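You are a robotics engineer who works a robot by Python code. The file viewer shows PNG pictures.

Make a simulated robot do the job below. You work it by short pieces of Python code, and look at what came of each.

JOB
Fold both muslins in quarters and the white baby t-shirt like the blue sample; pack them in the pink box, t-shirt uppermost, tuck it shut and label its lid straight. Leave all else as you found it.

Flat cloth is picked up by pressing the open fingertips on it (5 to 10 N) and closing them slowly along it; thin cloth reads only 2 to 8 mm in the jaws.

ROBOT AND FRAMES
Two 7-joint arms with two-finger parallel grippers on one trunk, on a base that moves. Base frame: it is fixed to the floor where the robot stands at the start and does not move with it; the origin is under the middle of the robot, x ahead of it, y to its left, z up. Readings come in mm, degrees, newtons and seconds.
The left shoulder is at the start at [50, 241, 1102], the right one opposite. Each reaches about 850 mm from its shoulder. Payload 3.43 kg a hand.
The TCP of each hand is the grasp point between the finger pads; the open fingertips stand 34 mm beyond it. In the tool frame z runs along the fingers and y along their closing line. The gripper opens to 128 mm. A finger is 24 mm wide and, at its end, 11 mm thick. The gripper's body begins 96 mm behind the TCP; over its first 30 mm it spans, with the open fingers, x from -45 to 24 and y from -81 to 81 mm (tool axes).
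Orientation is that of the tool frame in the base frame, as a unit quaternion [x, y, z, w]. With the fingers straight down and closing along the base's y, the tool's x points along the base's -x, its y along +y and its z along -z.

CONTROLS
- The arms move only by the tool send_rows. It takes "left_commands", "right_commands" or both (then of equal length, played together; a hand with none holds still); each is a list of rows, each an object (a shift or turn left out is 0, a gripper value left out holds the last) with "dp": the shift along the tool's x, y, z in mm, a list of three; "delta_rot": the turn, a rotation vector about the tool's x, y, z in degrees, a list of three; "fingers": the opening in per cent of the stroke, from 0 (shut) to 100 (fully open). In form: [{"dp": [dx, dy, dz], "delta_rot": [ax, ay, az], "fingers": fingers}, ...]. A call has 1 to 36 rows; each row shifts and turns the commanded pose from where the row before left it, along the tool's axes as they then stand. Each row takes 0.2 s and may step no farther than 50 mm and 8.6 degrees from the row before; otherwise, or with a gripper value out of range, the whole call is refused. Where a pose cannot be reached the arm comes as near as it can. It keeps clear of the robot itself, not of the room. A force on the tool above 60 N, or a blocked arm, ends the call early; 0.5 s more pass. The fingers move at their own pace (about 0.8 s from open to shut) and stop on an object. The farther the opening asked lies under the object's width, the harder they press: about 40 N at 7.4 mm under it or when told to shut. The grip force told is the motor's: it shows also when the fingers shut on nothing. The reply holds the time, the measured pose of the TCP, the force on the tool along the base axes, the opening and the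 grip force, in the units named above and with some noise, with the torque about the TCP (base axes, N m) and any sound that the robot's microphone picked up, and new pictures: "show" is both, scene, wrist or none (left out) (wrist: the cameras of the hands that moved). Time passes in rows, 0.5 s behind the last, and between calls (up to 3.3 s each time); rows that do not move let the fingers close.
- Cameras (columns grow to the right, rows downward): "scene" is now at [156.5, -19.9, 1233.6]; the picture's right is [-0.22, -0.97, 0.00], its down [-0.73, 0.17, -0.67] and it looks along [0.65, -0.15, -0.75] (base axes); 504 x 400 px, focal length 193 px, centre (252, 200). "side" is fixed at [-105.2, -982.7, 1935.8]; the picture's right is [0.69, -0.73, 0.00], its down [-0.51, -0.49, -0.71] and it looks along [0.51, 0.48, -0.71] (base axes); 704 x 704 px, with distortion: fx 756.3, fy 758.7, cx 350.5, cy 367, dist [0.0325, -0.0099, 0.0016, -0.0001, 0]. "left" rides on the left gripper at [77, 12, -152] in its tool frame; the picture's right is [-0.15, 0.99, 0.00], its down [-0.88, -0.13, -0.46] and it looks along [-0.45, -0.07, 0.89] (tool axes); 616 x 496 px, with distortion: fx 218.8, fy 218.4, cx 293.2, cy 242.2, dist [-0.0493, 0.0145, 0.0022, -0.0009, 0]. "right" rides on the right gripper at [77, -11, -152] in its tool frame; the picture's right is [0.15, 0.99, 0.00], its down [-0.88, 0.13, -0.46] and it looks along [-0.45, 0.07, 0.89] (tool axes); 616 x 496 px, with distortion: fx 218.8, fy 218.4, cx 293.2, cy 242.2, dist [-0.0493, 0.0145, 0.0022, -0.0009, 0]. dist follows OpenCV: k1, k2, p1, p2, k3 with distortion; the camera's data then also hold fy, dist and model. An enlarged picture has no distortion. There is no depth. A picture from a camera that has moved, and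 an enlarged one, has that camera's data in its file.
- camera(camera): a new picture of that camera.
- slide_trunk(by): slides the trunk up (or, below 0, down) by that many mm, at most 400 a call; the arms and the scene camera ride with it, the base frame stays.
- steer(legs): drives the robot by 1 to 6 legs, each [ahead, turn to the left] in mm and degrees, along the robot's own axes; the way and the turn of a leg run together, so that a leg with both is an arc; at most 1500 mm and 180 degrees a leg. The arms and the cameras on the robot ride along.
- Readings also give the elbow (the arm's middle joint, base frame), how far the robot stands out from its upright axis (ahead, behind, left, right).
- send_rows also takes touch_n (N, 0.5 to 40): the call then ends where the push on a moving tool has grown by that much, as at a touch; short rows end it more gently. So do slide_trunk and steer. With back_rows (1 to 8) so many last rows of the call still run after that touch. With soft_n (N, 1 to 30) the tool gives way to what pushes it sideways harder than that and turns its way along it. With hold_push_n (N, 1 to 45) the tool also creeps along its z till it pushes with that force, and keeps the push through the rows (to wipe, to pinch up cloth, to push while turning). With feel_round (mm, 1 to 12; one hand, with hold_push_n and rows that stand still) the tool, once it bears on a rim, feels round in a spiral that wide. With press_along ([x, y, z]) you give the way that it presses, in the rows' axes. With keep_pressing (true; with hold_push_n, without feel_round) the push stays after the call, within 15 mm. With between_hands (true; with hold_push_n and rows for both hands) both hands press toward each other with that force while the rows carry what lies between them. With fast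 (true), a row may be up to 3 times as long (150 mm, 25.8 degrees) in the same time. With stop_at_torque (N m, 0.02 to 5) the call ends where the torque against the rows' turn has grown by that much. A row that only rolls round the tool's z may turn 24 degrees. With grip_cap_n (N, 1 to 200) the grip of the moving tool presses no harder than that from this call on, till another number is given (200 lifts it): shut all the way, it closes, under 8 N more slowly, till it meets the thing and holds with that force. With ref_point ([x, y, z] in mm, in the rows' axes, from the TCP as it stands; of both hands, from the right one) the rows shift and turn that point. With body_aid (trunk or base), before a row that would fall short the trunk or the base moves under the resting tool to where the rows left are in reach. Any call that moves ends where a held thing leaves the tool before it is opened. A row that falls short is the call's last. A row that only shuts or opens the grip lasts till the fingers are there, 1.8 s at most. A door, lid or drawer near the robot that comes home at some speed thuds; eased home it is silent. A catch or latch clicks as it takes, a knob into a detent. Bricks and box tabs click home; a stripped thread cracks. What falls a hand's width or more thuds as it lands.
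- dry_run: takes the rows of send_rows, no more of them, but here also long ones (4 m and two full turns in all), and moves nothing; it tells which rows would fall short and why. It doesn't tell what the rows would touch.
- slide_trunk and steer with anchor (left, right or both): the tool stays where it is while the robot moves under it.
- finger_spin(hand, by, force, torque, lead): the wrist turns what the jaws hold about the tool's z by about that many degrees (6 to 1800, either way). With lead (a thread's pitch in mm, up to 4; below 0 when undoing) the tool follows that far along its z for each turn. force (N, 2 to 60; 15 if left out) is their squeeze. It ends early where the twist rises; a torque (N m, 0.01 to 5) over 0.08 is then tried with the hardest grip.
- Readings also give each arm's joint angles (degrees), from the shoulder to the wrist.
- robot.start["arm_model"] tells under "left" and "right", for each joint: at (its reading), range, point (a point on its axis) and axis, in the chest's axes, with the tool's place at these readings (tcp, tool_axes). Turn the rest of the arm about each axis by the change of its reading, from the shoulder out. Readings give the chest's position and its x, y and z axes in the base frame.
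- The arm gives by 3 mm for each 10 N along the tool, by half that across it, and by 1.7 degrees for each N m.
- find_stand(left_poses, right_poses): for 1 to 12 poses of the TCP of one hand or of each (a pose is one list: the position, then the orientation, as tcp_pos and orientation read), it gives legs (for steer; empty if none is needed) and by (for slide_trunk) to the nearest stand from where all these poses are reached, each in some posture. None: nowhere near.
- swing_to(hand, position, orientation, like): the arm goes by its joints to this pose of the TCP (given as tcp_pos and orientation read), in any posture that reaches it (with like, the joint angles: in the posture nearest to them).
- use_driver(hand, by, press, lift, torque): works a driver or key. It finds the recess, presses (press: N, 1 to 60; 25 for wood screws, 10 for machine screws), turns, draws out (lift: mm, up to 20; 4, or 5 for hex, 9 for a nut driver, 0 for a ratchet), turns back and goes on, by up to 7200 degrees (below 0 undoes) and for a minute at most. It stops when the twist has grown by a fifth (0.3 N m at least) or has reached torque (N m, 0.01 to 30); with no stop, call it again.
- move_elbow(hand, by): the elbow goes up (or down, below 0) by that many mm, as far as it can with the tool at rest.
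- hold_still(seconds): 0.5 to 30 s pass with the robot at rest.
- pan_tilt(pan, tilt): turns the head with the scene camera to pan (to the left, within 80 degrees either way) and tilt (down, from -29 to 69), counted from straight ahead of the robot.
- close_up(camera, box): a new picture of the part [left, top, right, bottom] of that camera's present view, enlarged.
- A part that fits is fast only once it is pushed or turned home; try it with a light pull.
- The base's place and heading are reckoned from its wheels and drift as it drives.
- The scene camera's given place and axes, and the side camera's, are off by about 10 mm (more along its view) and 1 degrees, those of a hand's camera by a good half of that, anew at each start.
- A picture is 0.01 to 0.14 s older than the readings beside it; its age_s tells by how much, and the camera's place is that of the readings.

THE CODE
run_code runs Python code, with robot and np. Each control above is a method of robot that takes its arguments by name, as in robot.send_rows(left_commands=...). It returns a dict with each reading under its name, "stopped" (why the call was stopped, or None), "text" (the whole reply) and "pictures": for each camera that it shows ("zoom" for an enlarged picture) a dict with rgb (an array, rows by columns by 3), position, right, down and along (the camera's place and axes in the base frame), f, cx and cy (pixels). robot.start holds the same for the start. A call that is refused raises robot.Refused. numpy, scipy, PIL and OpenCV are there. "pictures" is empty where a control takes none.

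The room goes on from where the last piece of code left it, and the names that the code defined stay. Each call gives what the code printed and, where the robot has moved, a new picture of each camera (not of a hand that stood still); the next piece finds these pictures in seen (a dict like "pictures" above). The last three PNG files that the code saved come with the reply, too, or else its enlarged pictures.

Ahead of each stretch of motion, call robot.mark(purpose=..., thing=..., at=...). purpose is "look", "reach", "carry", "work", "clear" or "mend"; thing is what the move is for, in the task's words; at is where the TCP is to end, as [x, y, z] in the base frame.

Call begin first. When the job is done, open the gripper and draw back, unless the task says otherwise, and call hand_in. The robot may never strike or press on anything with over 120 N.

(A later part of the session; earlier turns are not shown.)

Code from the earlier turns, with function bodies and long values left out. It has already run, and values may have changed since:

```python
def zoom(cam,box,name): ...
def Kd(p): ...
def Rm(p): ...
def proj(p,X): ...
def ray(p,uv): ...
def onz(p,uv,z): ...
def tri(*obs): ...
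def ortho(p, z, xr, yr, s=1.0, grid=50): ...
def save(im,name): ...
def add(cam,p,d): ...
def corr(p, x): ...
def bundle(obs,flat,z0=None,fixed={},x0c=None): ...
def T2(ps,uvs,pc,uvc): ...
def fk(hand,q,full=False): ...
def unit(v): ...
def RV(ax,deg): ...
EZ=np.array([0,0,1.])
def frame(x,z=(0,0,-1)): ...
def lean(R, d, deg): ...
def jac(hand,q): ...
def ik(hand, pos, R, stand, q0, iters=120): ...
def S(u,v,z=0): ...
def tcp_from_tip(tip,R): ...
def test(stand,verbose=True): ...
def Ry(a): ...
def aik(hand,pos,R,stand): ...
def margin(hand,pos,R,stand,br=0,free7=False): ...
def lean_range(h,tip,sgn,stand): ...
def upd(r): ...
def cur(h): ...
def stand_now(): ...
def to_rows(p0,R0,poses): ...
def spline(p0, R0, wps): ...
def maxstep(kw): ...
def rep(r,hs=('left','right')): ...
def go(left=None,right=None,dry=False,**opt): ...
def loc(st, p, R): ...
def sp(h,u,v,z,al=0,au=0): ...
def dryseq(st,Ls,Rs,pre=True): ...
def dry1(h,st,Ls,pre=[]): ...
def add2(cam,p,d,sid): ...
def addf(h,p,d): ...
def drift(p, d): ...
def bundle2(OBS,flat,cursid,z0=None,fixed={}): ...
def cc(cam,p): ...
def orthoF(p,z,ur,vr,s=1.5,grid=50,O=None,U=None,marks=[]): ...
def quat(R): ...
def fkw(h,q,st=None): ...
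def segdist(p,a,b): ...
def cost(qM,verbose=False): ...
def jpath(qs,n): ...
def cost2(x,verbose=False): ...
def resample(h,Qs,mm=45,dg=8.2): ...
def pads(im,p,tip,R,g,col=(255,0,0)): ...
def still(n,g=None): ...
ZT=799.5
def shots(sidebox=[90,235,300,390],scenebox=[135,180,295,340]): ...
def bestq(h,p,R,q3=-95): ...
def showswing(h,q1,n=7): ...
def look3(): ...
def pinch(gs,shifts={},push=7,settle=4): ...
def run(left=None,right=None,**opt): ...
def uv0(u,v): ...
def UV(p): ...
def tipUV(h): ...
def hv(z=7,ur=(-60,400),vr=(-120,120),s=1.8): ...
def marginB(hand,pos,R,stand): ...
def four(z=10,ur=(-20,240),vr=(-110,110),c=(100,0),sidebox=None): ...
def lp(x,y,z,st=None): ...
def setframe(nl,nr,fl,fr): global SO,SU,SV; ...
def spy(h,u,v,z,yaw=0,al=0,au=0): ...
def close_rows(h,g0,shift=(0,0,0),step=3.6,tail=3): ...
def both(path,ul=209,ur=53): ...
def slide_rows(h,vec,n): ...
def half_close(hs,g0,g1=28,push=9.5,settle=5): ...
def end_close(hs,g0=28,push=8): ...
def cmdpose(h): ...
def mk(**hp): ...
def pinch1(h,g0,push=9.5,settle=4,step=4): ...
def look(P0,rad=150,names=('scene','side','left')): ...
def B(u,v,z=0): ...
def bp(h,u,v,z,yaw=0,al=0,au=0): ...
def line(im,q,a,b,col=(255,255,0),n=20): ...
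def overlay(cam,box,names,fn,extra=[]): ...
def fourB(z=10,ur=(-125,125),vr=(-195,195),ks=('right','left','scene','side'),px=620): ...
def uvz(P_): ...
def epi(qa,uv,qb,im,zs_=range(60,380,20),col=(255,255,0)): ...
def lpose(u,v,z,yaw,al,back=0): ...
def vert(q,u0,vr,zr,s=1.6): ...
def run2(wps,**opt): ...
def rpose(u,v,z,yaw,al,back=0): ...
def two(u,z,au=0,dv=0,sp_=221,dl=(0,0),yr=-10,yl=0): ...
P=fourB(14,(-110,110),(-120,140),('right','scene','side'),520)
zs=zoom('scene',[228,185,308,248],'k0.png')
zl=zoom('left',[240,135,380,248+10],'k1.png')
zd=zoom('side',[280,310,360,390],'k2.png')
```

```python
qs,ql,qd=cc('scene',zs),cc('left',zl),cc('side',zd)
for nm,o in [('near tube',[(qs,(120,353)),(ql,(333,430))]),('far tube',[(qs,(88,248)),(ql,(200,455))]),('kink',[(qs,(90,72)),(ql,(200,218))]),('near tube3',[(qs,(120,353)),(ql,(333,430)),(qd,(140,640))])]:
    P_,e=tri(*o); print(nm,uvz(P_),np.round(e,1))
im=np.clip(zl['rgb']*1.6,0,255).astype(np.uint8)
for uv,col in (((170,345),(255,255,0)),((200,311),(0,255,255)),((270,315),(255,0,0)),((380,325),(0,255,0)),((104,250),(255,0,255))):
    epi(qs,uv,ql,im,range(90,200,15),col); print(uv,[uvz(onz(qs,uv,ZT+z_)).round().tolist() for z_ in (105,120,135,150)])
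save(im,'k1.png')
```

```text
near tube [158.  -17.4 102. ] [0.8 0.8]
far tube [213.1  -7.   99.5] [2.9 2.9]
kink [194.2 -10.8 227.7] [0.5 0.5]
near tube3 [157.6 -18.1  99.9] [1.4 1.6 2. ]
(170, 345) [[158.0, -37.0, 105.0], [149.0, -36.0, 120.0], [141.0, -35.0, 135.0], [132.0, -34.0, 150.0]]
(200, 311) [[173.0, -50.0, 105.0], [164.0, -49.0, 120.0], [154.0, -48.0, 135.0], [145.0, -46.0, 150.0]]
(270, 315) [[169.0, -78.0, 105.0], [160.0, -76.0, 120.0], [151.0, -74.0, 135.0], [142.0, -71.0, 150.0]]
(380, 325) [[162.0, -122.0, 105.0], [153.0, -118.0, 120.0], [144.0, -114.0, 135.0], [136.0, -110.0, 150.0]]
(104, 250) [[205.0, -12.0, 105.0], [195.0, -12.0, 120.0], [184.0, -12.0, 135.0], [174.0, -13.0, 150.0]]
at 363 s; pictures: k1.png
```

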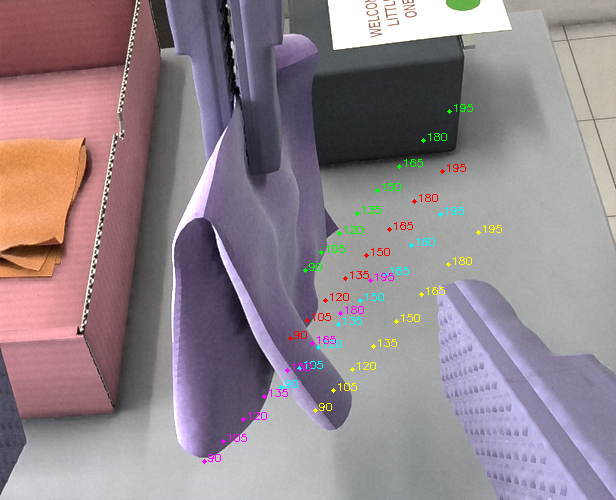

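```python
pg,Rg=lpose(167,-49,114,11,78)
print(marginB('left',pg,Rg,stand_now()),bestq('left',pg,Rg))
robot.mark(purpose='mend',thing='purple muslin',at=pg.tolist())
r=run(left=[(8,*lpose(167,-49,114,11,78,70),34),(7,pg,Rg,34)])
zs=zoom('scene',[200,185,310,272],'k0.png'); save(np.clip(zs['rgb']*1.8,0,255).astype(np.uint8),'k0.png')
zl=zoom('left',[210,110,390,255+10],'k1.png'); save(np.clip(zl['rgb']*1.6,0,255).astype(np.uint8),'k1.png')
zr=zoom('right',[225,110,365,223],'k2.png')
```

```text
41.76268224711343 [  61.7   39.3  -96.1  102.2  -14.3   20.7 -108.6]
t 366.8 stopped: None
  left tcp [ 518.9 -231.8  920.7] tip [ 521.6 -264.9  913.6] F [ 2.1 -1.8 -2.7] gap 34.3 grip 0.1 q [ 56.  40. -89. 103. -28.  22. -98.] elb [ 352.  247. 1052.]
  | left joints allow a turn about the tool's z of: [100.0, -340.0]
at 367 s; pictures: scene, left, side, k0.png, k1.png, k2.png
```

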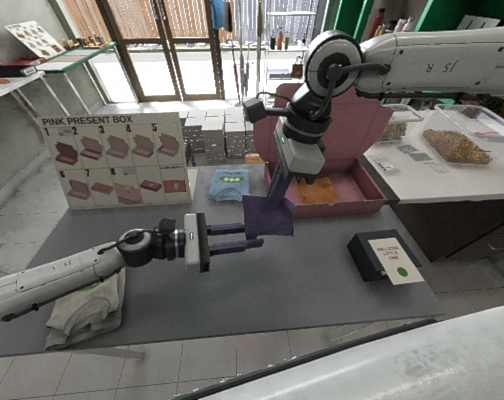

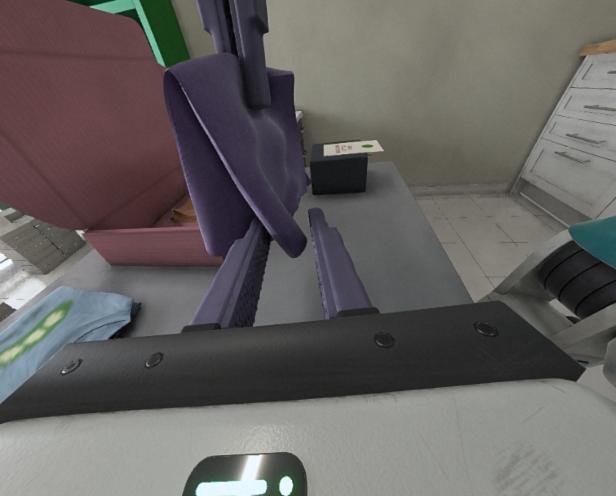

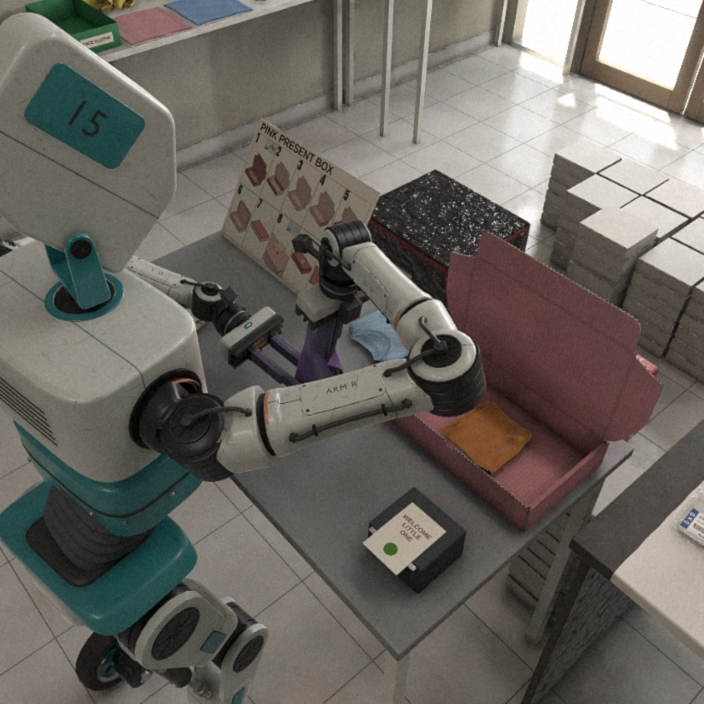

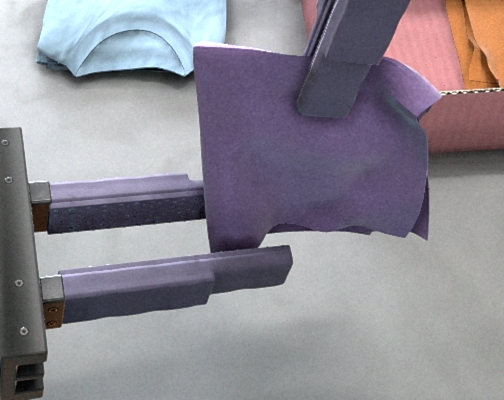

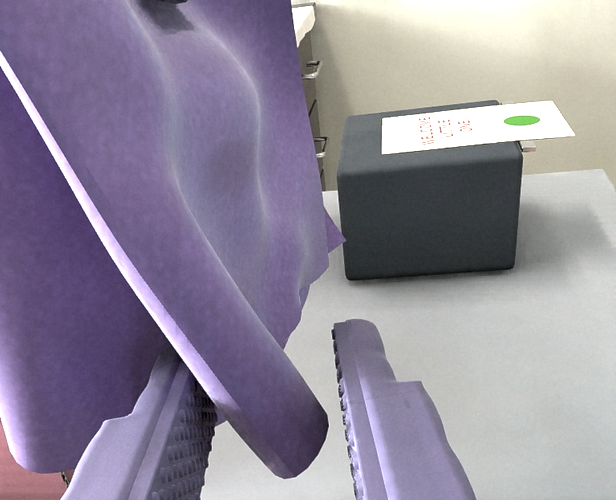

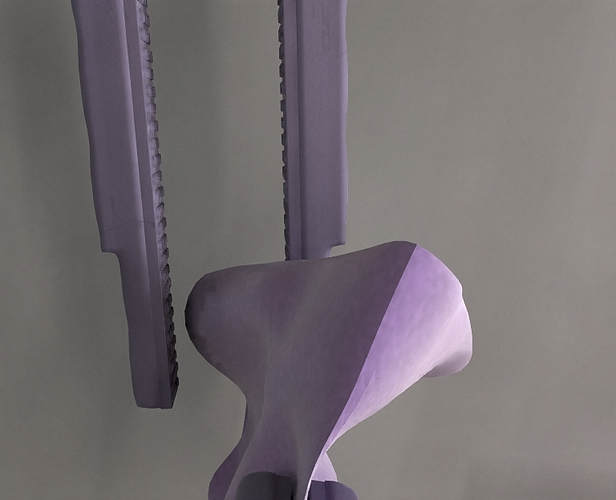

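```python
robot.mark(purpose='mend',thing='purple muslin',at=lpose(160,-20,305,11,80)[0].tolist())
r=upd(robot.send_rows(left_commands=still(1,0)+still(2))); rep(r,['left'])
def lroll(u,v,z,yaw,al,ro):
    p,R=lpose(u,v,z,yaw,al); return p,R@RV(EZ,ro)
if r['left_finger_gap']>0.5:
    L=[(5,*lroll(163,-35,200,11,79,-25),0),(6,*lroll(160,-20,305,11,80,-65),0)]
    Rr=[(5,*spy('right',163+50,-54,200+68,0,-12),0),(6,*spy('right',160+82,-32,305+22,0,-14),0)]
    r=run(left=L,right=Rr)
    if r is not None:
        hp=spline(*cur('right'),[(3,*spy('right',242,-34,329,0,-14),30),(4,*spy('right',236,-70,385,0,-18),44),(5,*spy('right',200,-110,395,0,-22),50)])
        kw=mk(right=hp); kw['left_commands']=still(4)+[{'dp':[0,0,0],'delta_rot':[0,0,-115/8]} for _ in range(8)]
        d=robot.dry_run(**kw); print(d['text'][:300])
        if 'every row is in reach' in d['text']:
            r=upd(robot.send_rows(**kw)); rep(r)
    zs=zoom('scene',[170,120,340,255],'k0.png'); save(np.clip(zs['rgb']*1.8,0,255).astype(np.uint8),'k0.png')
    zr=zoom('right',[190,100,400,270],'k1.png')
    zl=zoom('left',[160,0,460,270],'k2.png')
```

```text
t 368.5 stopped: None
  left tcp [ 518.8 -231.7  920.7] tip [ 521.5 -264.8  913.6] F [ 2.1 -1.9 -2.5] gap 2.3 grip 40.0 q [ 56.  40. -89. 103. -28.  22. -98.] elb [ 352.  247. 1052.]
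  | left joints allow a turn about the tool's z of: [100.0, -340.0]
t 371.4 stopped: None
  left tcp [ 516.  -201.  1110.6] tip [ 518.9 -234.4 1104.8] F [ 3.3 -0.9 -3.5] gap 2.3 grip 39.9 q [  98.   49. -107.  119.    4.   20.  -34.] elb [ 354.  288. 1215.]
  right tcp [ 597.6 -263.9 1159.2] tip [ 598.4 -255.6 1126.2] F [ 0.4 -0.3  0.3] gap 2.3 grip 38.9 q [119.  34. -95.  90. -60.  88. -22.] elb [ 436. -570. 1322.]
  | left joints allow a turn about the tool's z of: [200.0, -250.0]
  | right joints allow a turn about the tool's z of: [220.0, -150.0]
every row is in reach
t 375.0 stopped: None
  left tcp [ 514.4 -200.9 1110.3] tip [ 517.3 -234.3 1104.4] F [ 1.8 -0.8 -2.9] gap 2.3 grip 39.8 q [ 116.   42. -130.  120.   46.   26.   45.] elb [ 361.  263. 1288.]
  right tcp [ 547.4 -341.2 1226.3] tip [ 548.9 -328.6 1194.8] F [0.8 0.4 0.3] gap 50.4 grip 0.0 q [125.  51. -88.  98. -53.  94. -24.] elb [ 379. -647. 1312.]
  | left joints allow a turn about the tool's z of: [310.0, -140.0]
  | right joints allow a turn about the tool's z of: [220.0, -160.0]
at 376 s; pictures: scene, right, left, side, k0.png, k1.png, k2.png
```

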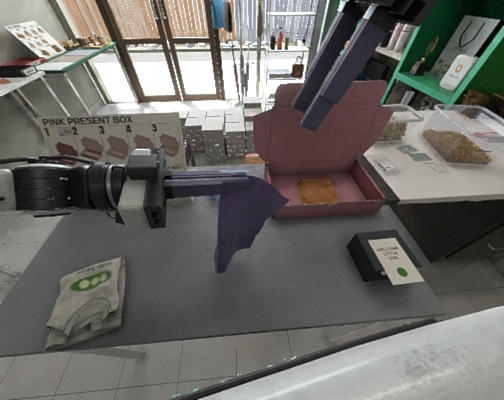

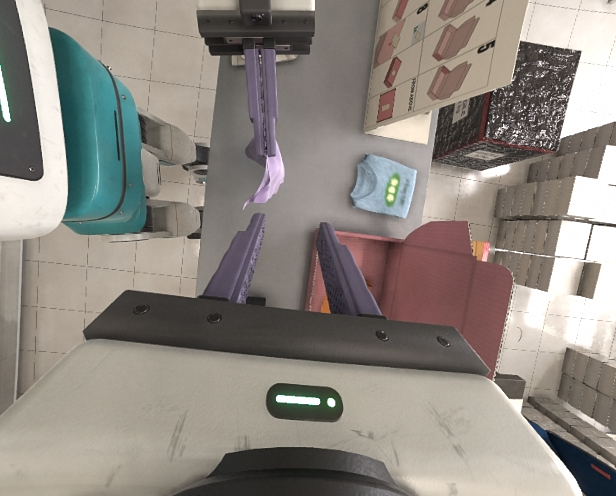

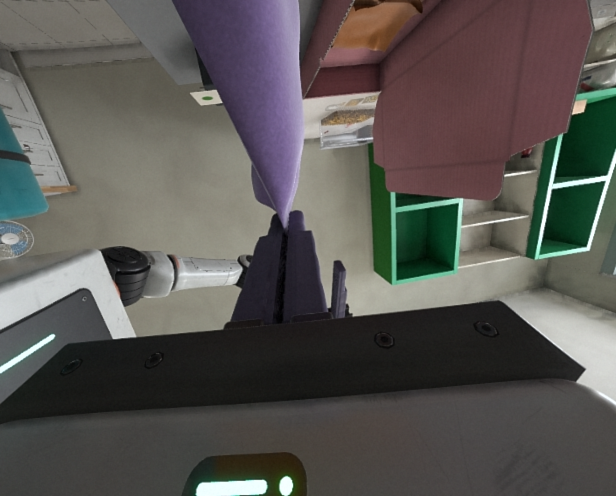

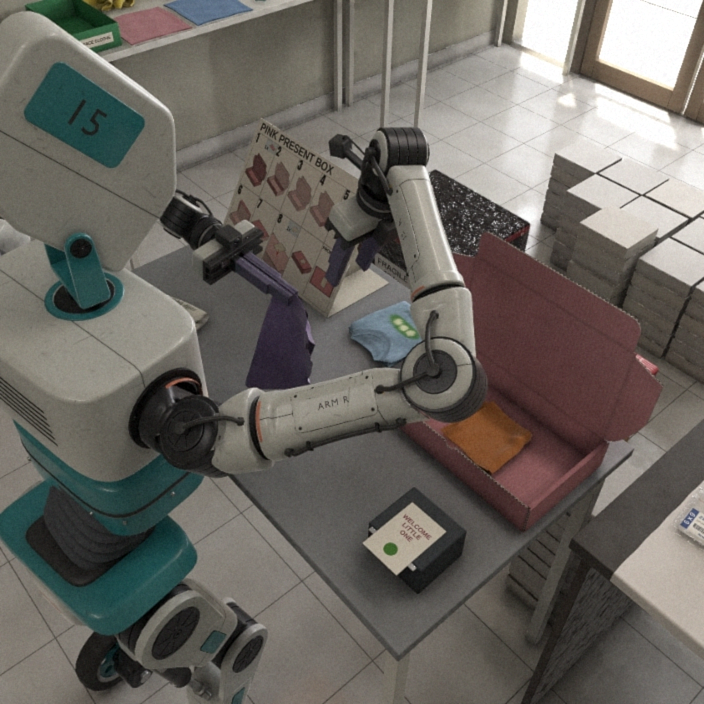

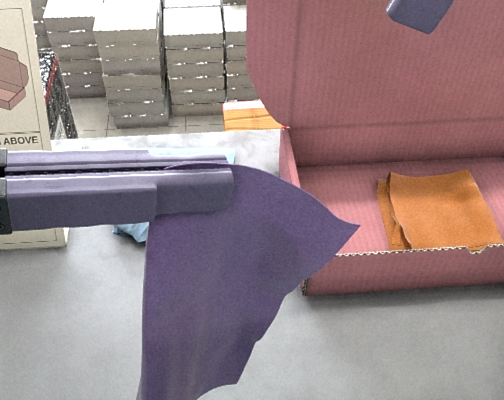

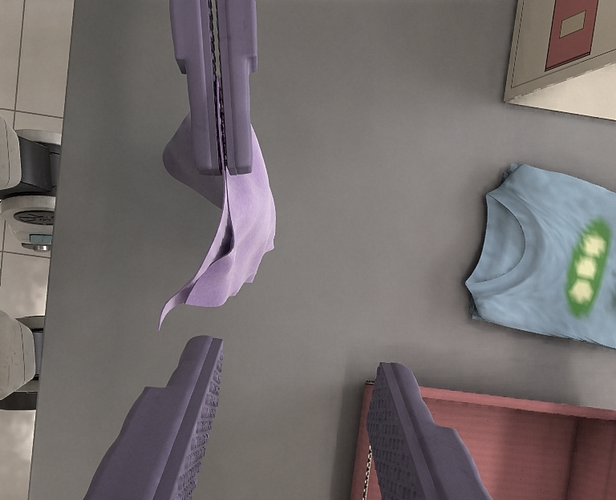

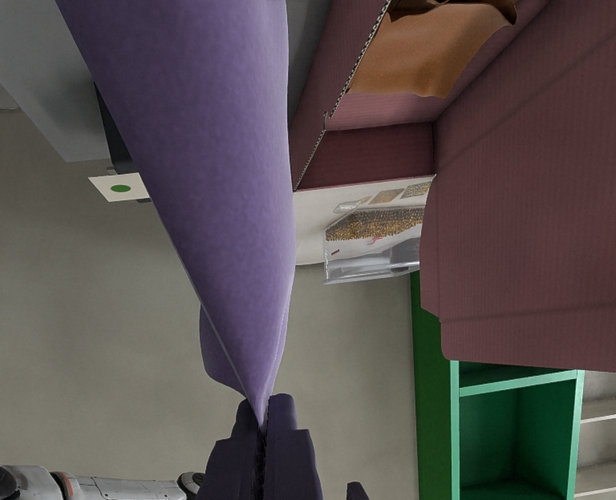

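```python
zs=zoom('scene',[205,160,305,240],'k0.png'); save(np.clip(zs['rgb']*2.0,0,255).astype(np.uint8),'k0.png')
zr=zoom('right',[220,130,320,220],'k1.png')
zd=zoom('side',[240,275,350,395],'k2.png'); save(np.clip(zd['rgb']*1.9,0,255).astype(np.uint8),'k2.png')
print(tipUV('left'),tipUV('right'))
```

```text
[158.7 -19.8 304.9] [ 200.  -110.3  395.3]
at 376 s; pictures: k0.png, k1.png, k2.png
```

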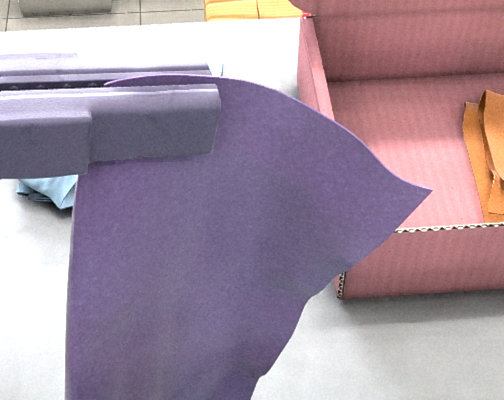

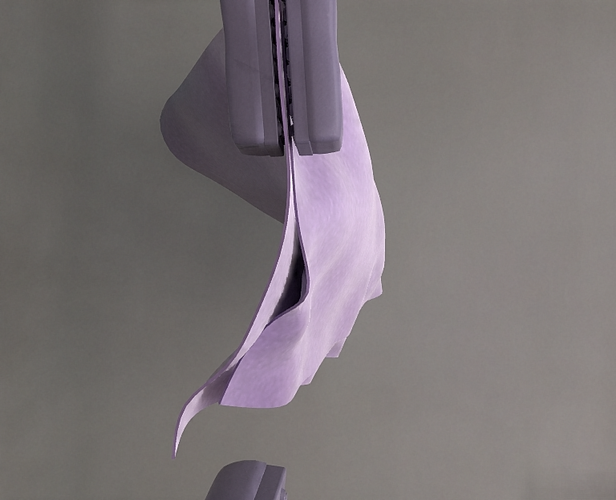

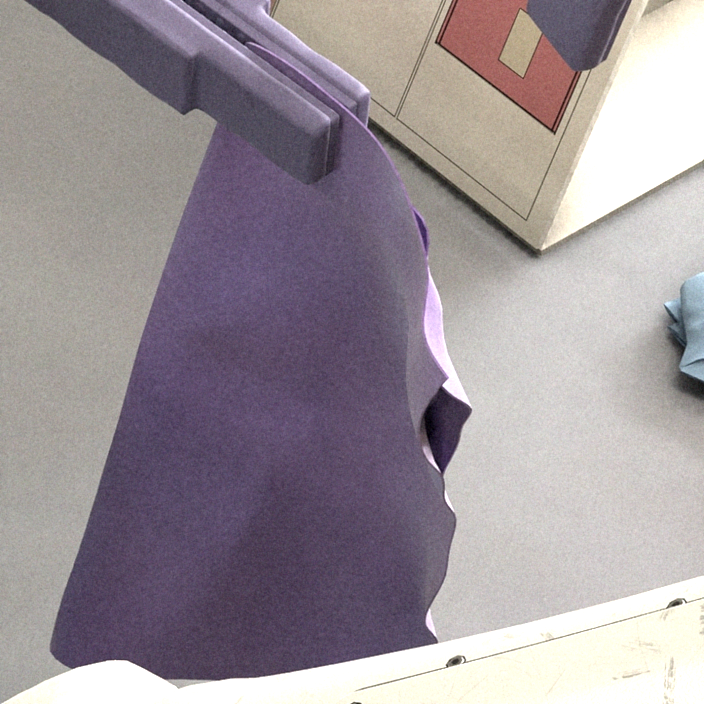

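```python
qs,qr,qd=cc('scene',zs),cc('right',zr),cc('side',zd)
def tri_curves(qa,pa,qb,cb):
    cb=np.array(cb,float); t=np.linspace(0,len(cb)-1,200); cbs=np.stack([np.interp(t,range(len(cb)),cb[:,i]) for i in (0,1)],1)
    best=min(((tri((qa,pa),(qb,tuple(c)))) for c in cbs),key=lambda x:x[1][0]); return best
near=[(290,150),(288,215),(275,280),(255,325),(235,355),(195,392),(180,415),(176,457)]
sedge=[(215,76),(255,84),(290,95),(340,125),(370,152),(400,178),(431,190)]
for pa in near[1:]:
    P_,e=tri_curves(qr,pa,qs,sedge); print(pa,uvz(P_),np.round(e,1))
print('corner',uvz(tri((qs,(431,190)),(qr,(176,457)))[0]),uvz(tri((qd,(447,380)),(qr,(176,457)))[0]))
for pa in [(470,408),(440,415)]:
    for pb in [(220,404),(285,405)]:
        P_,e=tri((qd,pa),(qr,pb)); print(pa,pb,uvz(P_),np.round(e,1))
print('fold corner',uvz(onz(qs,(78,100),ZT+316)))
```

```text
(288, 215) [161.  -36.6 310.8] [0. 0.]
(275, 280) [159.4 -50.8 304.4] [0.1 0.1]
(255, 325) [155.3 -61.6 298.7] [0.1 0.1]
(235, 355) [150.9 -69.1 294.3] [0. 0.]
(195, 392) [141.4 -79.4 289.4] [0. 0.]
(180, 415) [137.7 -85.6 285.4] [0.1 0.1]
(176, 457) [137.2 -96.3 279.7] [0. 0.]
corner [137.1 -96.4 279.6] [137.  -96.5 276.7]
(470, 408) (220, 404) [147.8 -82.8 250.7] [6.2 6.2]
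(470, 408) (285, 405) [161.1 -74.8 235.4] [0.3 0.3]
(440, 415) (220, 404) [144.4 -79.6 246.7] [2.1 2.1]
(440, 415) (285, 405) [157.7 -71.6 231.7] [3.9 3.9]
fold corner [151.3  23.8 316. ]
at 376 s; pictures: none, as the robot has not moved
```

```python
pg,Rg=rpose(163,-41,281,-6,22)
robot.mark(purpose='mend',thing='purple muslin',at=pg.tolist())
r=run(right=[(6,*rpose(163,-41,281,-6,22,55),44),(6,pg,Rg,44)])
zs=zoom('scene',[205,145,305,225],'k0.png'); save(np.clip(zs['rgb']*2.0,0,255).astype(np.uint8),'k0.png')
zr=zoom('right',[220,150,370,270],'k1.png')
zd=zoom('side',[250,265,350,365],'k2.png'); save(np.clip(zd['rgb']*1.9,0,255).astype(np.uint8),'k2.png')
```

```text
t 379.1 stopped: None
  right tcp [ 516.2 -267.9 1112.3] tip [ 518.7 -255.5 1080.7] F [-1.1 -0.9  0.9] gap 44.4 grip 0.1 q [120.  48. -96. 118. -64.  73.  -5.] elb [ 399. -635. 1297.]
  | right joints allow a turn about the tool's z of: [200.0, -170.0]
at 379 s; pictures: scene, right, side, k0.png, k1.png, k2.png
```

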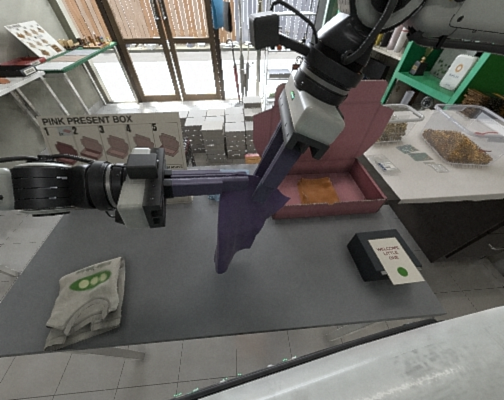

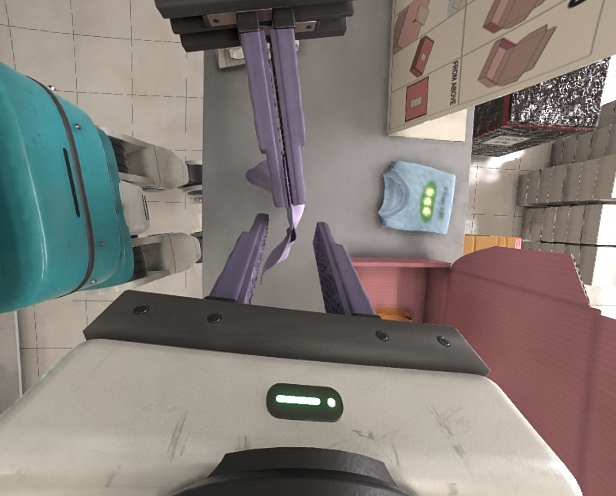

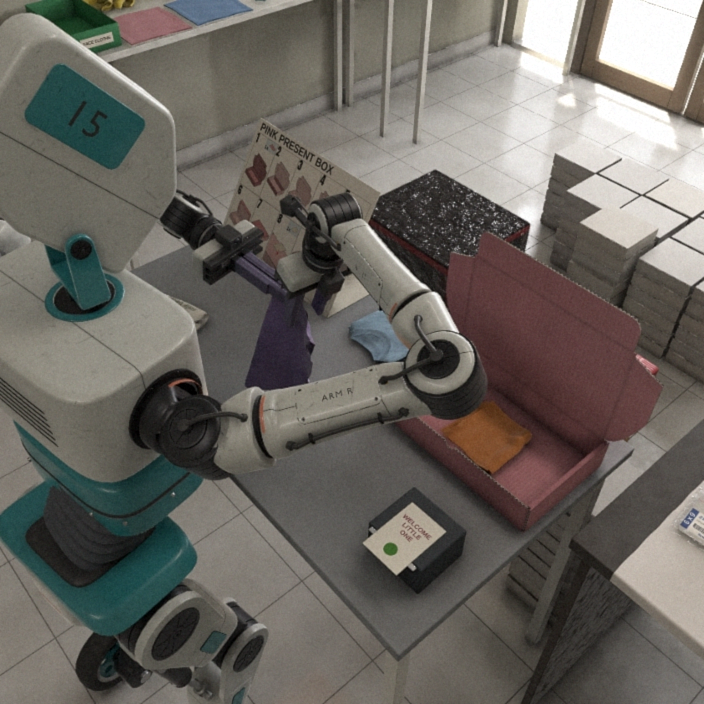

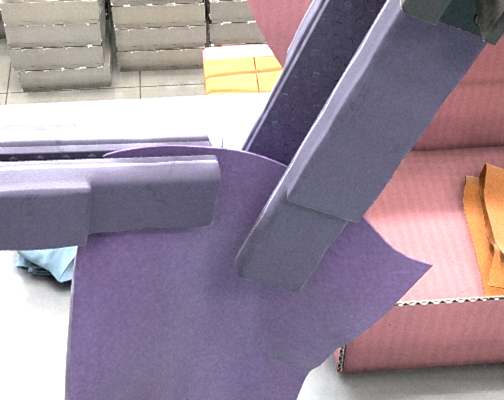

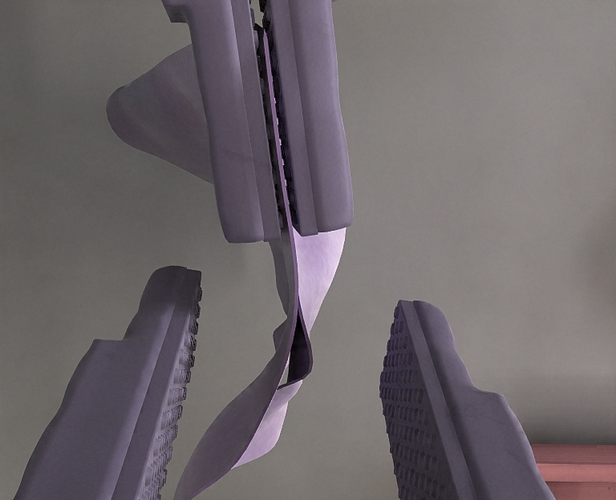

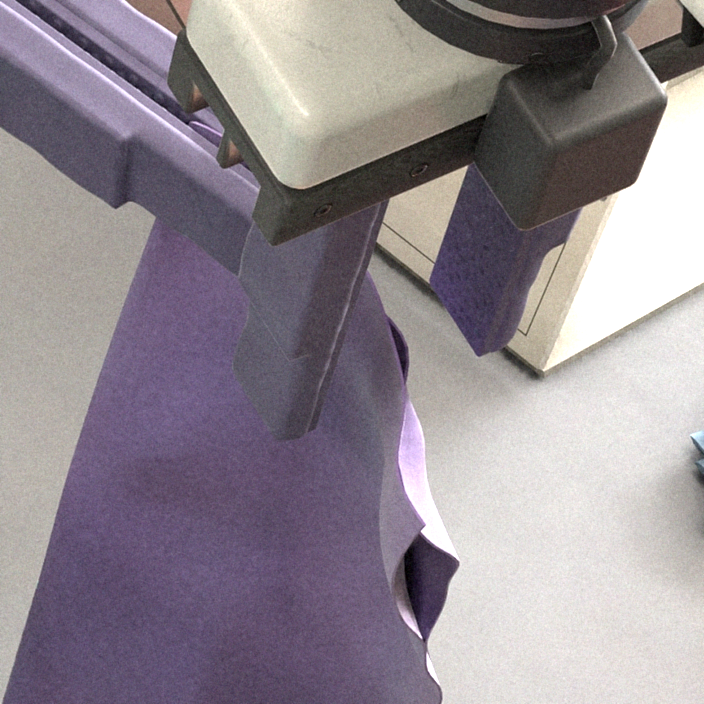

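```python
robot.mark(purpose='mend',thing='purple muslin',at=rpose(175,-70,300,-6,0)[0].tolist())
r=upd(robot.send_rows(right_commands=still(1,0)+still(2))); rep(r,['right'])
if r['right_finger_gap']>0.5:
    p0,R0=cur('left')
    r=run(left=[(3,p0,R0,26),(6,p0-110*R0[:,2],R0,30),(4,p0-130*R0[:,2],R0,30)],right=[(5,*cur('right'),0),(8,*rpose(175,-70,300,-6,0),0)])
    zs=zoom('scene',[205,150,345,280],'k0.png'); save(np.clip(zs['rgb']*2.0,0,255).astype(np.uint8),'k0.png')
    zr=zoom('right',[220,130,370,270],'k1.png')
    zd=zoom('side',[250,275,380,425],'k2.png'); save(np.clip(zd['rgb']*1.9,0,255).astype(np.uint8),'k2.png')
```

```text
t 380.6 stopped: None
  right tcp [ 514.4 -267.6 1111.8] tip [ 516.7 -255.2 1080.2] F [-4.6  0.5  0.8] gap 2.3 grip 40.5 q [119.  48. -96. 118. -63.  73.  -5.] elb [ 399. -635. 1297.]
  | right joints allow a turn about the tool's z of: [200.0, -170.0]
t 383.6 stopped: None
  left tcp [ 504.3  -73.7 1132.1] tip [ 507.4 -107.  1126.2] F [ 2.9 -1.9 -3.9] gap 30.4 grip 0.0 q [ 122.   68. -131.  119.    7.   42.   78.] elb [ 255.  339. 1250.]
  right tcp [ 528.9 -285.9 1134.3] tip [ 529.2 -285.9 1100.3] F [-0.5 -0.4  0.6] gap 2.1 grip 39.7 q [ 125.   33. -100.  104.  -60.   93.   -4.] elb [ 424. -567. 1344.]
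  | left joints allow a turn about the tool's z of: [310.0, -100.0]
  | right joints allow a turn about the tool's z of: [200.0, -170.0]
at 384 s; pictures: scene, right, left, side, k0.png, k1.png, k2.png
```

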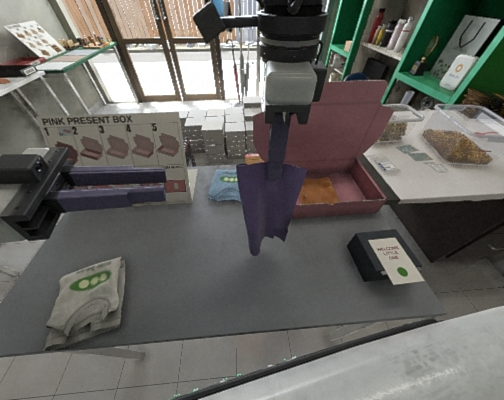

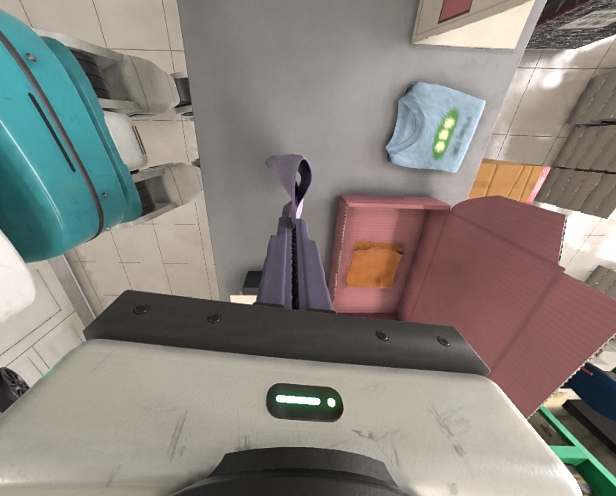

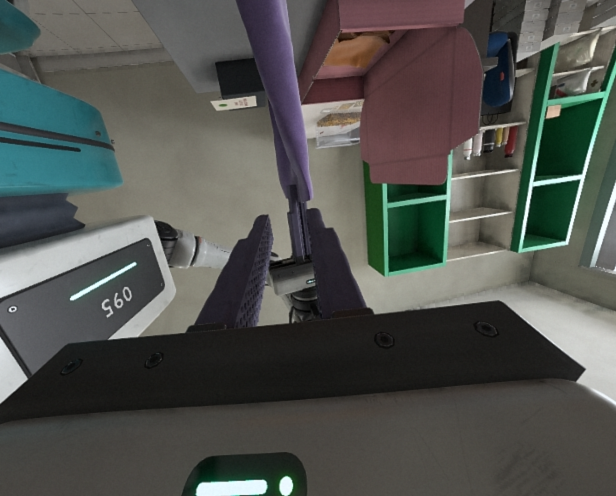

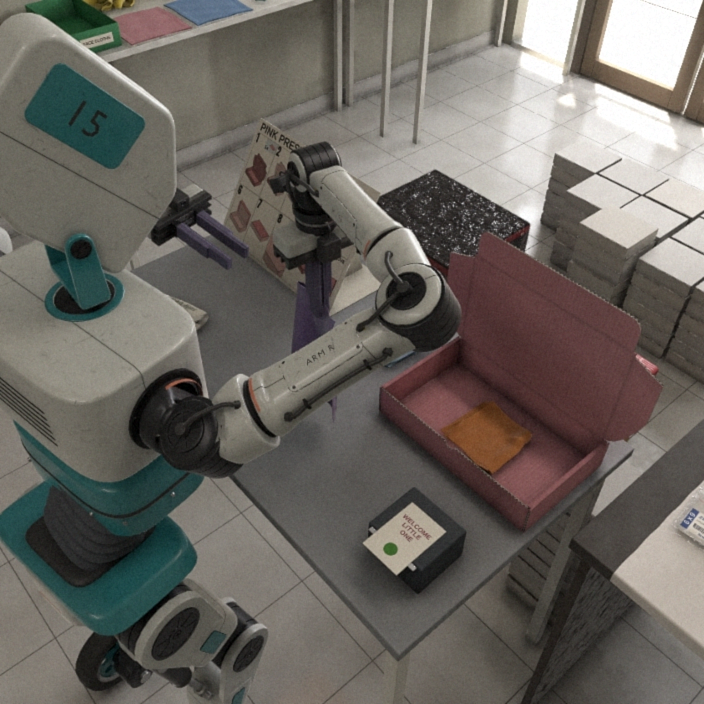

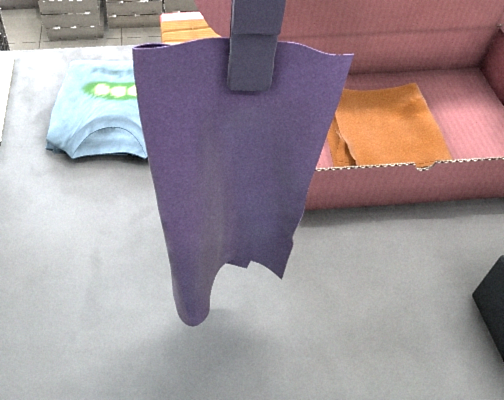

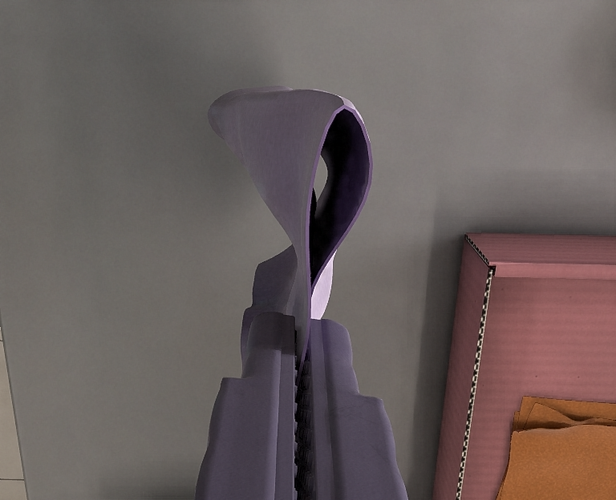

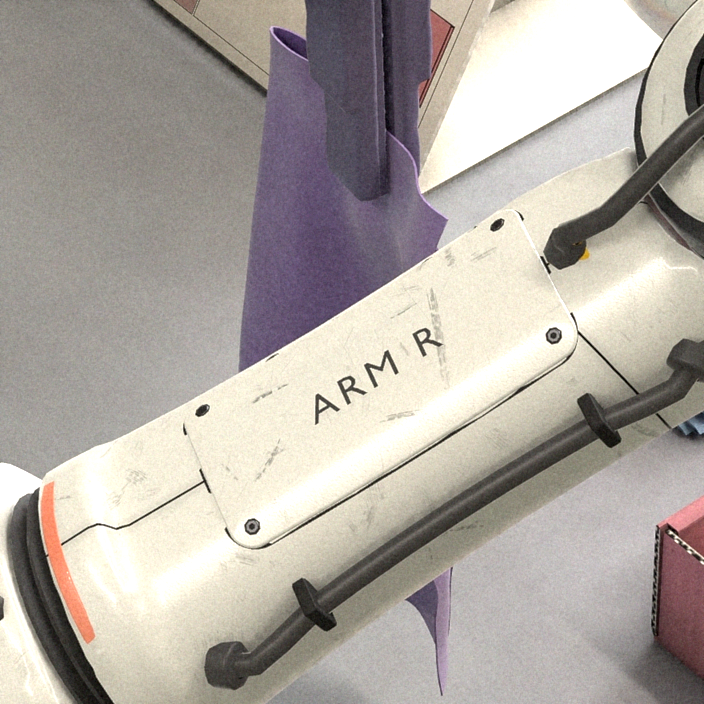

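```python
for a in [(-25,265,305,-90,0,-12),(-2,190,258,-90,0,-11),(0,-15,180,-90,-5,-8),(0,-72,112,-90,-5,-8),(0,44,28,-90,24,-7)]:
    p,R=bp('right',*a); print(a,round(marginB('right',p,R,stand_now())),bestq('right',p,R,-105).round())
robot.mark(purpose='carry',thing='purple muslin',at=bp('right',2,-12,178,-90,-5,-8)[0].tolist())
r=run(right=[(7,*spy('right',290,-45,312,-50,0,-6),0),(7,*bp('right',-15,255,305,-90,0,-12),0),(5,*bp('right',0,188,255,-90,0,-11),0),(4,*bp('right',2,120,215,-90,-2,-10),0),(4,*bp('right',2,55,190,-90,-4,-9),0),(6,*bp('right',2,-12,178,-90,-5,-8),0)])
P=fourB(10,(-110,110),(-120,180),('right','scene','side'),540)
save(np.clip(P['scene']['rgb']*1.7,0,255).astype(np.uint8),'k2.png')
```

```text
(-25, 265, 305, -90, 0, -12) 30 [ 118.   14. -107.   61.  -71.   88.   53.]
(-2, 190, 258, -90, 0, -11) 32 [ 112.   25. -104.   66.  -79.   87.   49.]
(0, -15, 180, -90, -5, -8) 35 [ 104.   53. -103.   70.  -81.   82.   26.]
(0, -72, 112, -90, -5, -8) 41 [  98.   57. -106.   66.  -80.   74.   17.]
(0, 44, 28, -90, 24, -7) 32 [  86.   27. -106.   62. -107.   85.   50.]
t 391.6 stopped: None
  right tcp [ 727.4 -543.6 1010.6] tip [ 732.4 -541.2  977.1] F [ 0.5 -1.   0.2] gap 2.1 grip 39.9 q [ 114.   50. -120.   70.  -71.   75.   24.] elb [ 405. -643. 1268.]
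  | right joints allow a turn about the tool's z of: [150.0, -190.0]
at 392 s; pictures: scene, right, side, k1.png, o1.png, k2.png
```

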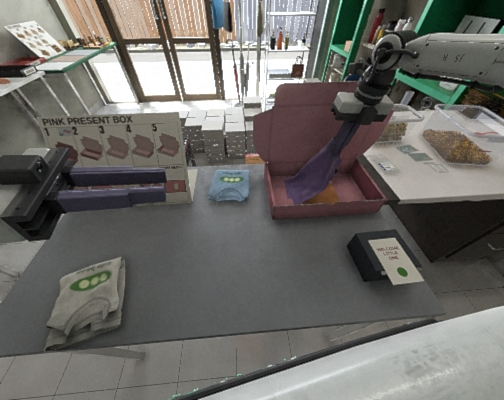

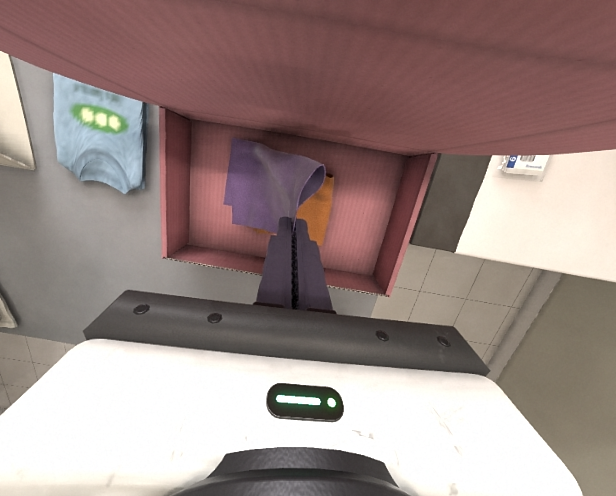

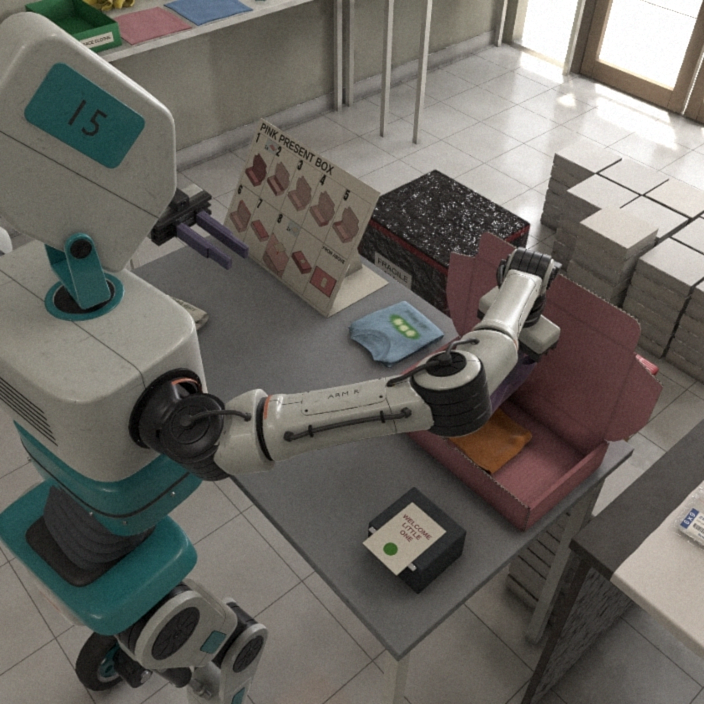

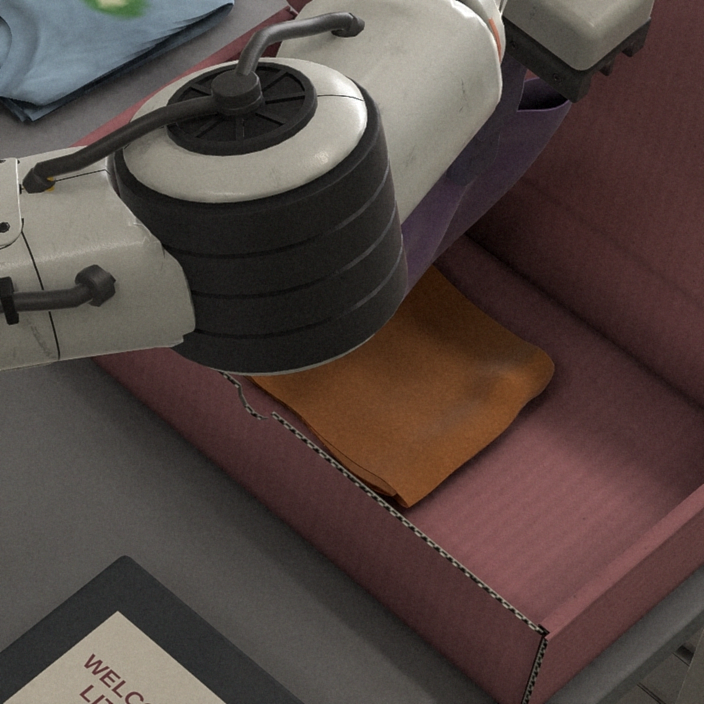

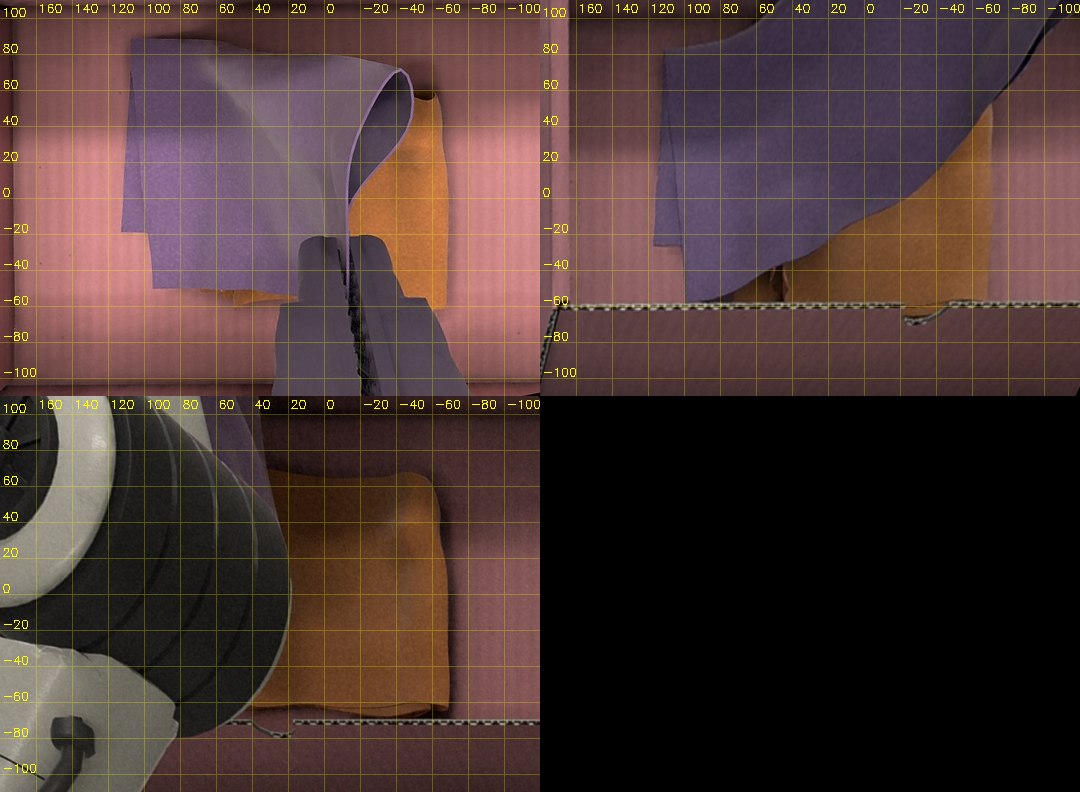

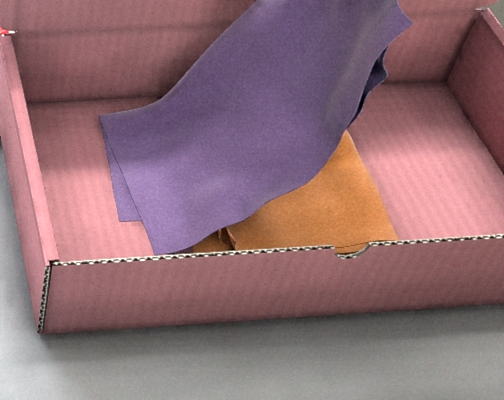

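```python
def scan(h,p,R,st):
    r=aik(h,p,R,st)
    if r is None: return 'far'
    Q,mar,E,W=r; out=[]
    for br in (0,1):
        ok=np.where(mar[br]>8)[0]
        if len(ok)==0: continue
        segs=np.split(ok,np.where(np.diff(ok)>1)[0]+1)
        for s_ in segs:
            i=s_[np.argmax(mar[br][s_])]
            out.append('b%d q3[%d..%d] best m%d %s Ez%d'%(br,Q[br,s_[0],2],Q[br,s_[-1],2],mar[br][i],Q[br,i].round().astype(int).tolist(),E[i,2]))
    return out
for st in [(120,-194,4,1192),(60,-194,-6,1192),(-60,-180,-6,1192),(-150,-170,-6,1192),(40,-194,-35,1192),(0,-100,-45,1192)]:
    print(st)
    for v in (60,-40,-160):
        for al in (55,):
            p,R=sp('right',-28,v,2,0,-al); print('  v',v,scan('right',p,R,st))
```

```text
(120, -194, 4, 1192)
  v 60 ['b0 q3[-90..-58] best m20 [-22, -3, -81, 105, 102, 94, -14] Ez905']
  v -40 ['b0 q3[-90..-55] best m22 [-28, 16, -79, 122, 101, 90, -12] Ez921']
  v -160 ['b0 q3[-97..-52] best m9 [-12, 42, -97, 135, 108, 104, 5] Ez954']
(60, -194, -6, 1192)
  v 60 ['b0 q3[-94..-59] best m19 [-6, -3, -85, 105, 119, 94, -18] Ez885', 'b1 q3[-87..-59] best m16 [-22, -6, -74, 105, -73, -80, 156] Ez905']
  v -40 ['b0 q3[-95..-46] best m21 [-7, 15, -84, 123, 120, 93, -18] Ez889', 'b1 q3[-86..-46] best m21 [-37, 5, -60, 123, -75, -64, 150] Ez938']
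  v -160 []
(-60, -180, -6, 1192)
  v 60 ['b0 q3[-91..-56] best m20 [17, -3, -81, 100, 142, 95, -15] Ez897', 'b1 q3[-123..-115] best m9 [67, -13, -122, 100, 17, -105, -143] Ez1063', 'b1 q3[-78..-56] best m16 [2, -6, -69, 100, -51, -84, 154] Ez886']
  v -40 ['b0 q3[-137..-137] best m9 [82, -10, -138, 118, -155, 101, 59] Ez1137', 'b0 q3[-94..-40] best m26 [5, 13, -70, 118, 138, 86, -24] Ez887', 'b1 q3[-137..-127] best m11 [80, -7, -136, 118, 23, -103, -125] Ez1125', 'b1 q3[-75..-40] best m26 [-11, 5, -56, 118, -50, -74, 144] Ez884']
  v -160 ['b0 q3[-97..-18] best m12 [25, 42, -87, 132, 152, 89, -2] Ez971', 'b1 q3[-137..-115] best m12 [70, 27, -134, 132, -7, -102, -143] Ez1081', 'b1 q3[-63..-18] best m12 [-2, 36, -60, 132, -35, -77, 160] Ez930']
(-150, -170, -6, 1192)
  v 60 ['b0 q3[-126..-124] best m9 [79, -14, -127, 91, -153, 87, 39] Ez1124', 'b0 q3[-76..-53] best m17 [20, -5, -69, 91, 146, 83, -21] Ez906', 'b1 q3[-126..-106] best m16 [67, -7, -115, 91, 14, -92, -154] Ez1064', 'b1 q3[-73..-53] best m15 [18, -6, -66, 91, -37, -81, 156] Ez903']
  v -40 ['b0 q3[-138..-138] best m8 [90, -5, -139, 108, -154, 84, 53] Ez1174', 'b0 q3[-72..-33] best m23 [0, 0, -47, 108, 140, 69, -42] Ez881', 'b1 q3[-138..-109] best m23 [72, 9, -121, 108, 10, -92, -148] Ez1089', 'b1 q3[-72..-33] best m27 [5, 4, -52, 108, -37, -73, 143] Ez883']
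  v -160 ['b0 q3[-41..-17] best m9 [-11, 9, -28, 121, 154, 60, -56] Ez886', 'b1 q3[-137..-111] best m20 [72, 33, -124, 121, -2, -84, -152] Ez1099', 'b1 q3[-63..-13] best m22 [5, 28, -48, 121, -23, -70, 149] Ez913']
(40, -194, -35, 1192)
  v 60 ['b0 q3[-114..-66] best m15 [-7, -8, -91, 99, 126, 77, -32] Ez889', 'b1 q3[-106..-66] best m15 [-7, -8, -91, 99, -54, -77, 148] Ez889']
  v -40 ['b0 q3[-112..-48] best m27 [3, 8, -89, 116, 136, 78, -32] Ez882', 'b1 q3[-129..-126] best m11 [55, -11, -128, 116, -5, -104, -160] Ez1010', 'b1 q3[-102..-48] best m27 [-4, 8, -84, 116, -47, -73, 143] Ez882']
  v -160 ['b0 q3[-113..-39] best m14 [24, 30, -95, 130, 149, 78, -19] Ez935', 'b1 q3[-137..-131] best m13 [65, 11, -133, 130, -13, -95, -158] Ez1049', 'b1 q3[-95..-30] best m14 [15, 30, -88, 130, -32, -74, 155] Ez923']
(0, -100, -45, 1192)
  v 60 ['b0 q3[-101..-58] best m21 [0, -2, -82, 106, 142, 67, -45] Ez882', 'b1 q3[-103..-58] best m22 [10, -1, -89, 106, -33, -73, 143] Ez886']
  v -40 ['b0 q3[-76..-51] best m9 [-7, 7, -63, 117, 154, 57, -63] Ez883', 'b1 q3[-137..-126] best m15 [73, -5, -131, 117, -1, -82, -157] Ez1087', 'b1 q3[-100..-42] best m26 [19, 14, -86, 117, -23, -69, 145] Ez904']
  v -160 ['b1 q3[-136..-131] best m12 [79, 17, -134, 122, -11, -66, -157] Ez1123', 'b1 q3[-98..-21] best m22 [29, 33, -81, 122, -10, -56, 147] Ez956']
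at 392 s; pictures: none, as the robot has not moved
```

```python
robot.mark(purpose='mend',thing='purple muslin',at=spy('right',215,-70,380,-150)[0].tolist())
Rr=[(5,*bp('right',-5,50,270,-90,-3,-10),0),(4,*bp('right',-30,75,335,-92,-2,-12),0),(8,*spy('right',285,-130,370,-118,0,-5),0),(7,*spy('right',222,-76,380,-146),0),(4,*spy('right',215,-70,380,-150),0)]
L=[(9,*lroll(135,110,300,17,72,-120),30),(9,*lroll(130,100,262,23,66,-55),30),(10,*lpose(190,-28,158,28,58,125),34)]
r=run(left=L,right=Rr)
zs=zoom('scene',[170,130,330,257],'k0.png'); save(np.clip(zs['rgb']*1.8,0,255).astype(np.uint8),'k0.png')
zl=zoom('left',[190,60,410,240],'k1.png'); save(np.clip(zl['rgb']*1.5,0,255).astype(np.uint8),'k1.png')
zd=zoom('side',[250,225,400,400],'k2.png'); save(np.clip(zd['rgb']*1.7,0,255).astype(np.uint8),'k2.png')
```

```text
t 398.0 stopped: None
  left tcp [ 497.5 -121.5 1040.9] tip [ 508.1 -148.2 1022.8] F [ 1.9 -0.9 -2.2] gap 34.3 grip 0.0 q [ 115.   60. -123.  135.  -86.   16.   -4.] elb [ 294.  322. 1251.]
  right tcp [ 568.6 -291.  1214.5] tip [ 568.5 -291.  1180.5] F [-0.3  0.6  0.7] gap 2.3 grip 40.1 q [ 142.   24. -118.   84.  -44.   94.  120.] elb [ 383. -525. 1415.]
  | left joints allow a turn about the tool's z of: [170.0, -310.0]
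  | right joints allow a turn about the tool's z of: [70.0, -300.0]
at 399 s; pictures: scene, right, left, side, k0.png, k1.png, k2.png
```

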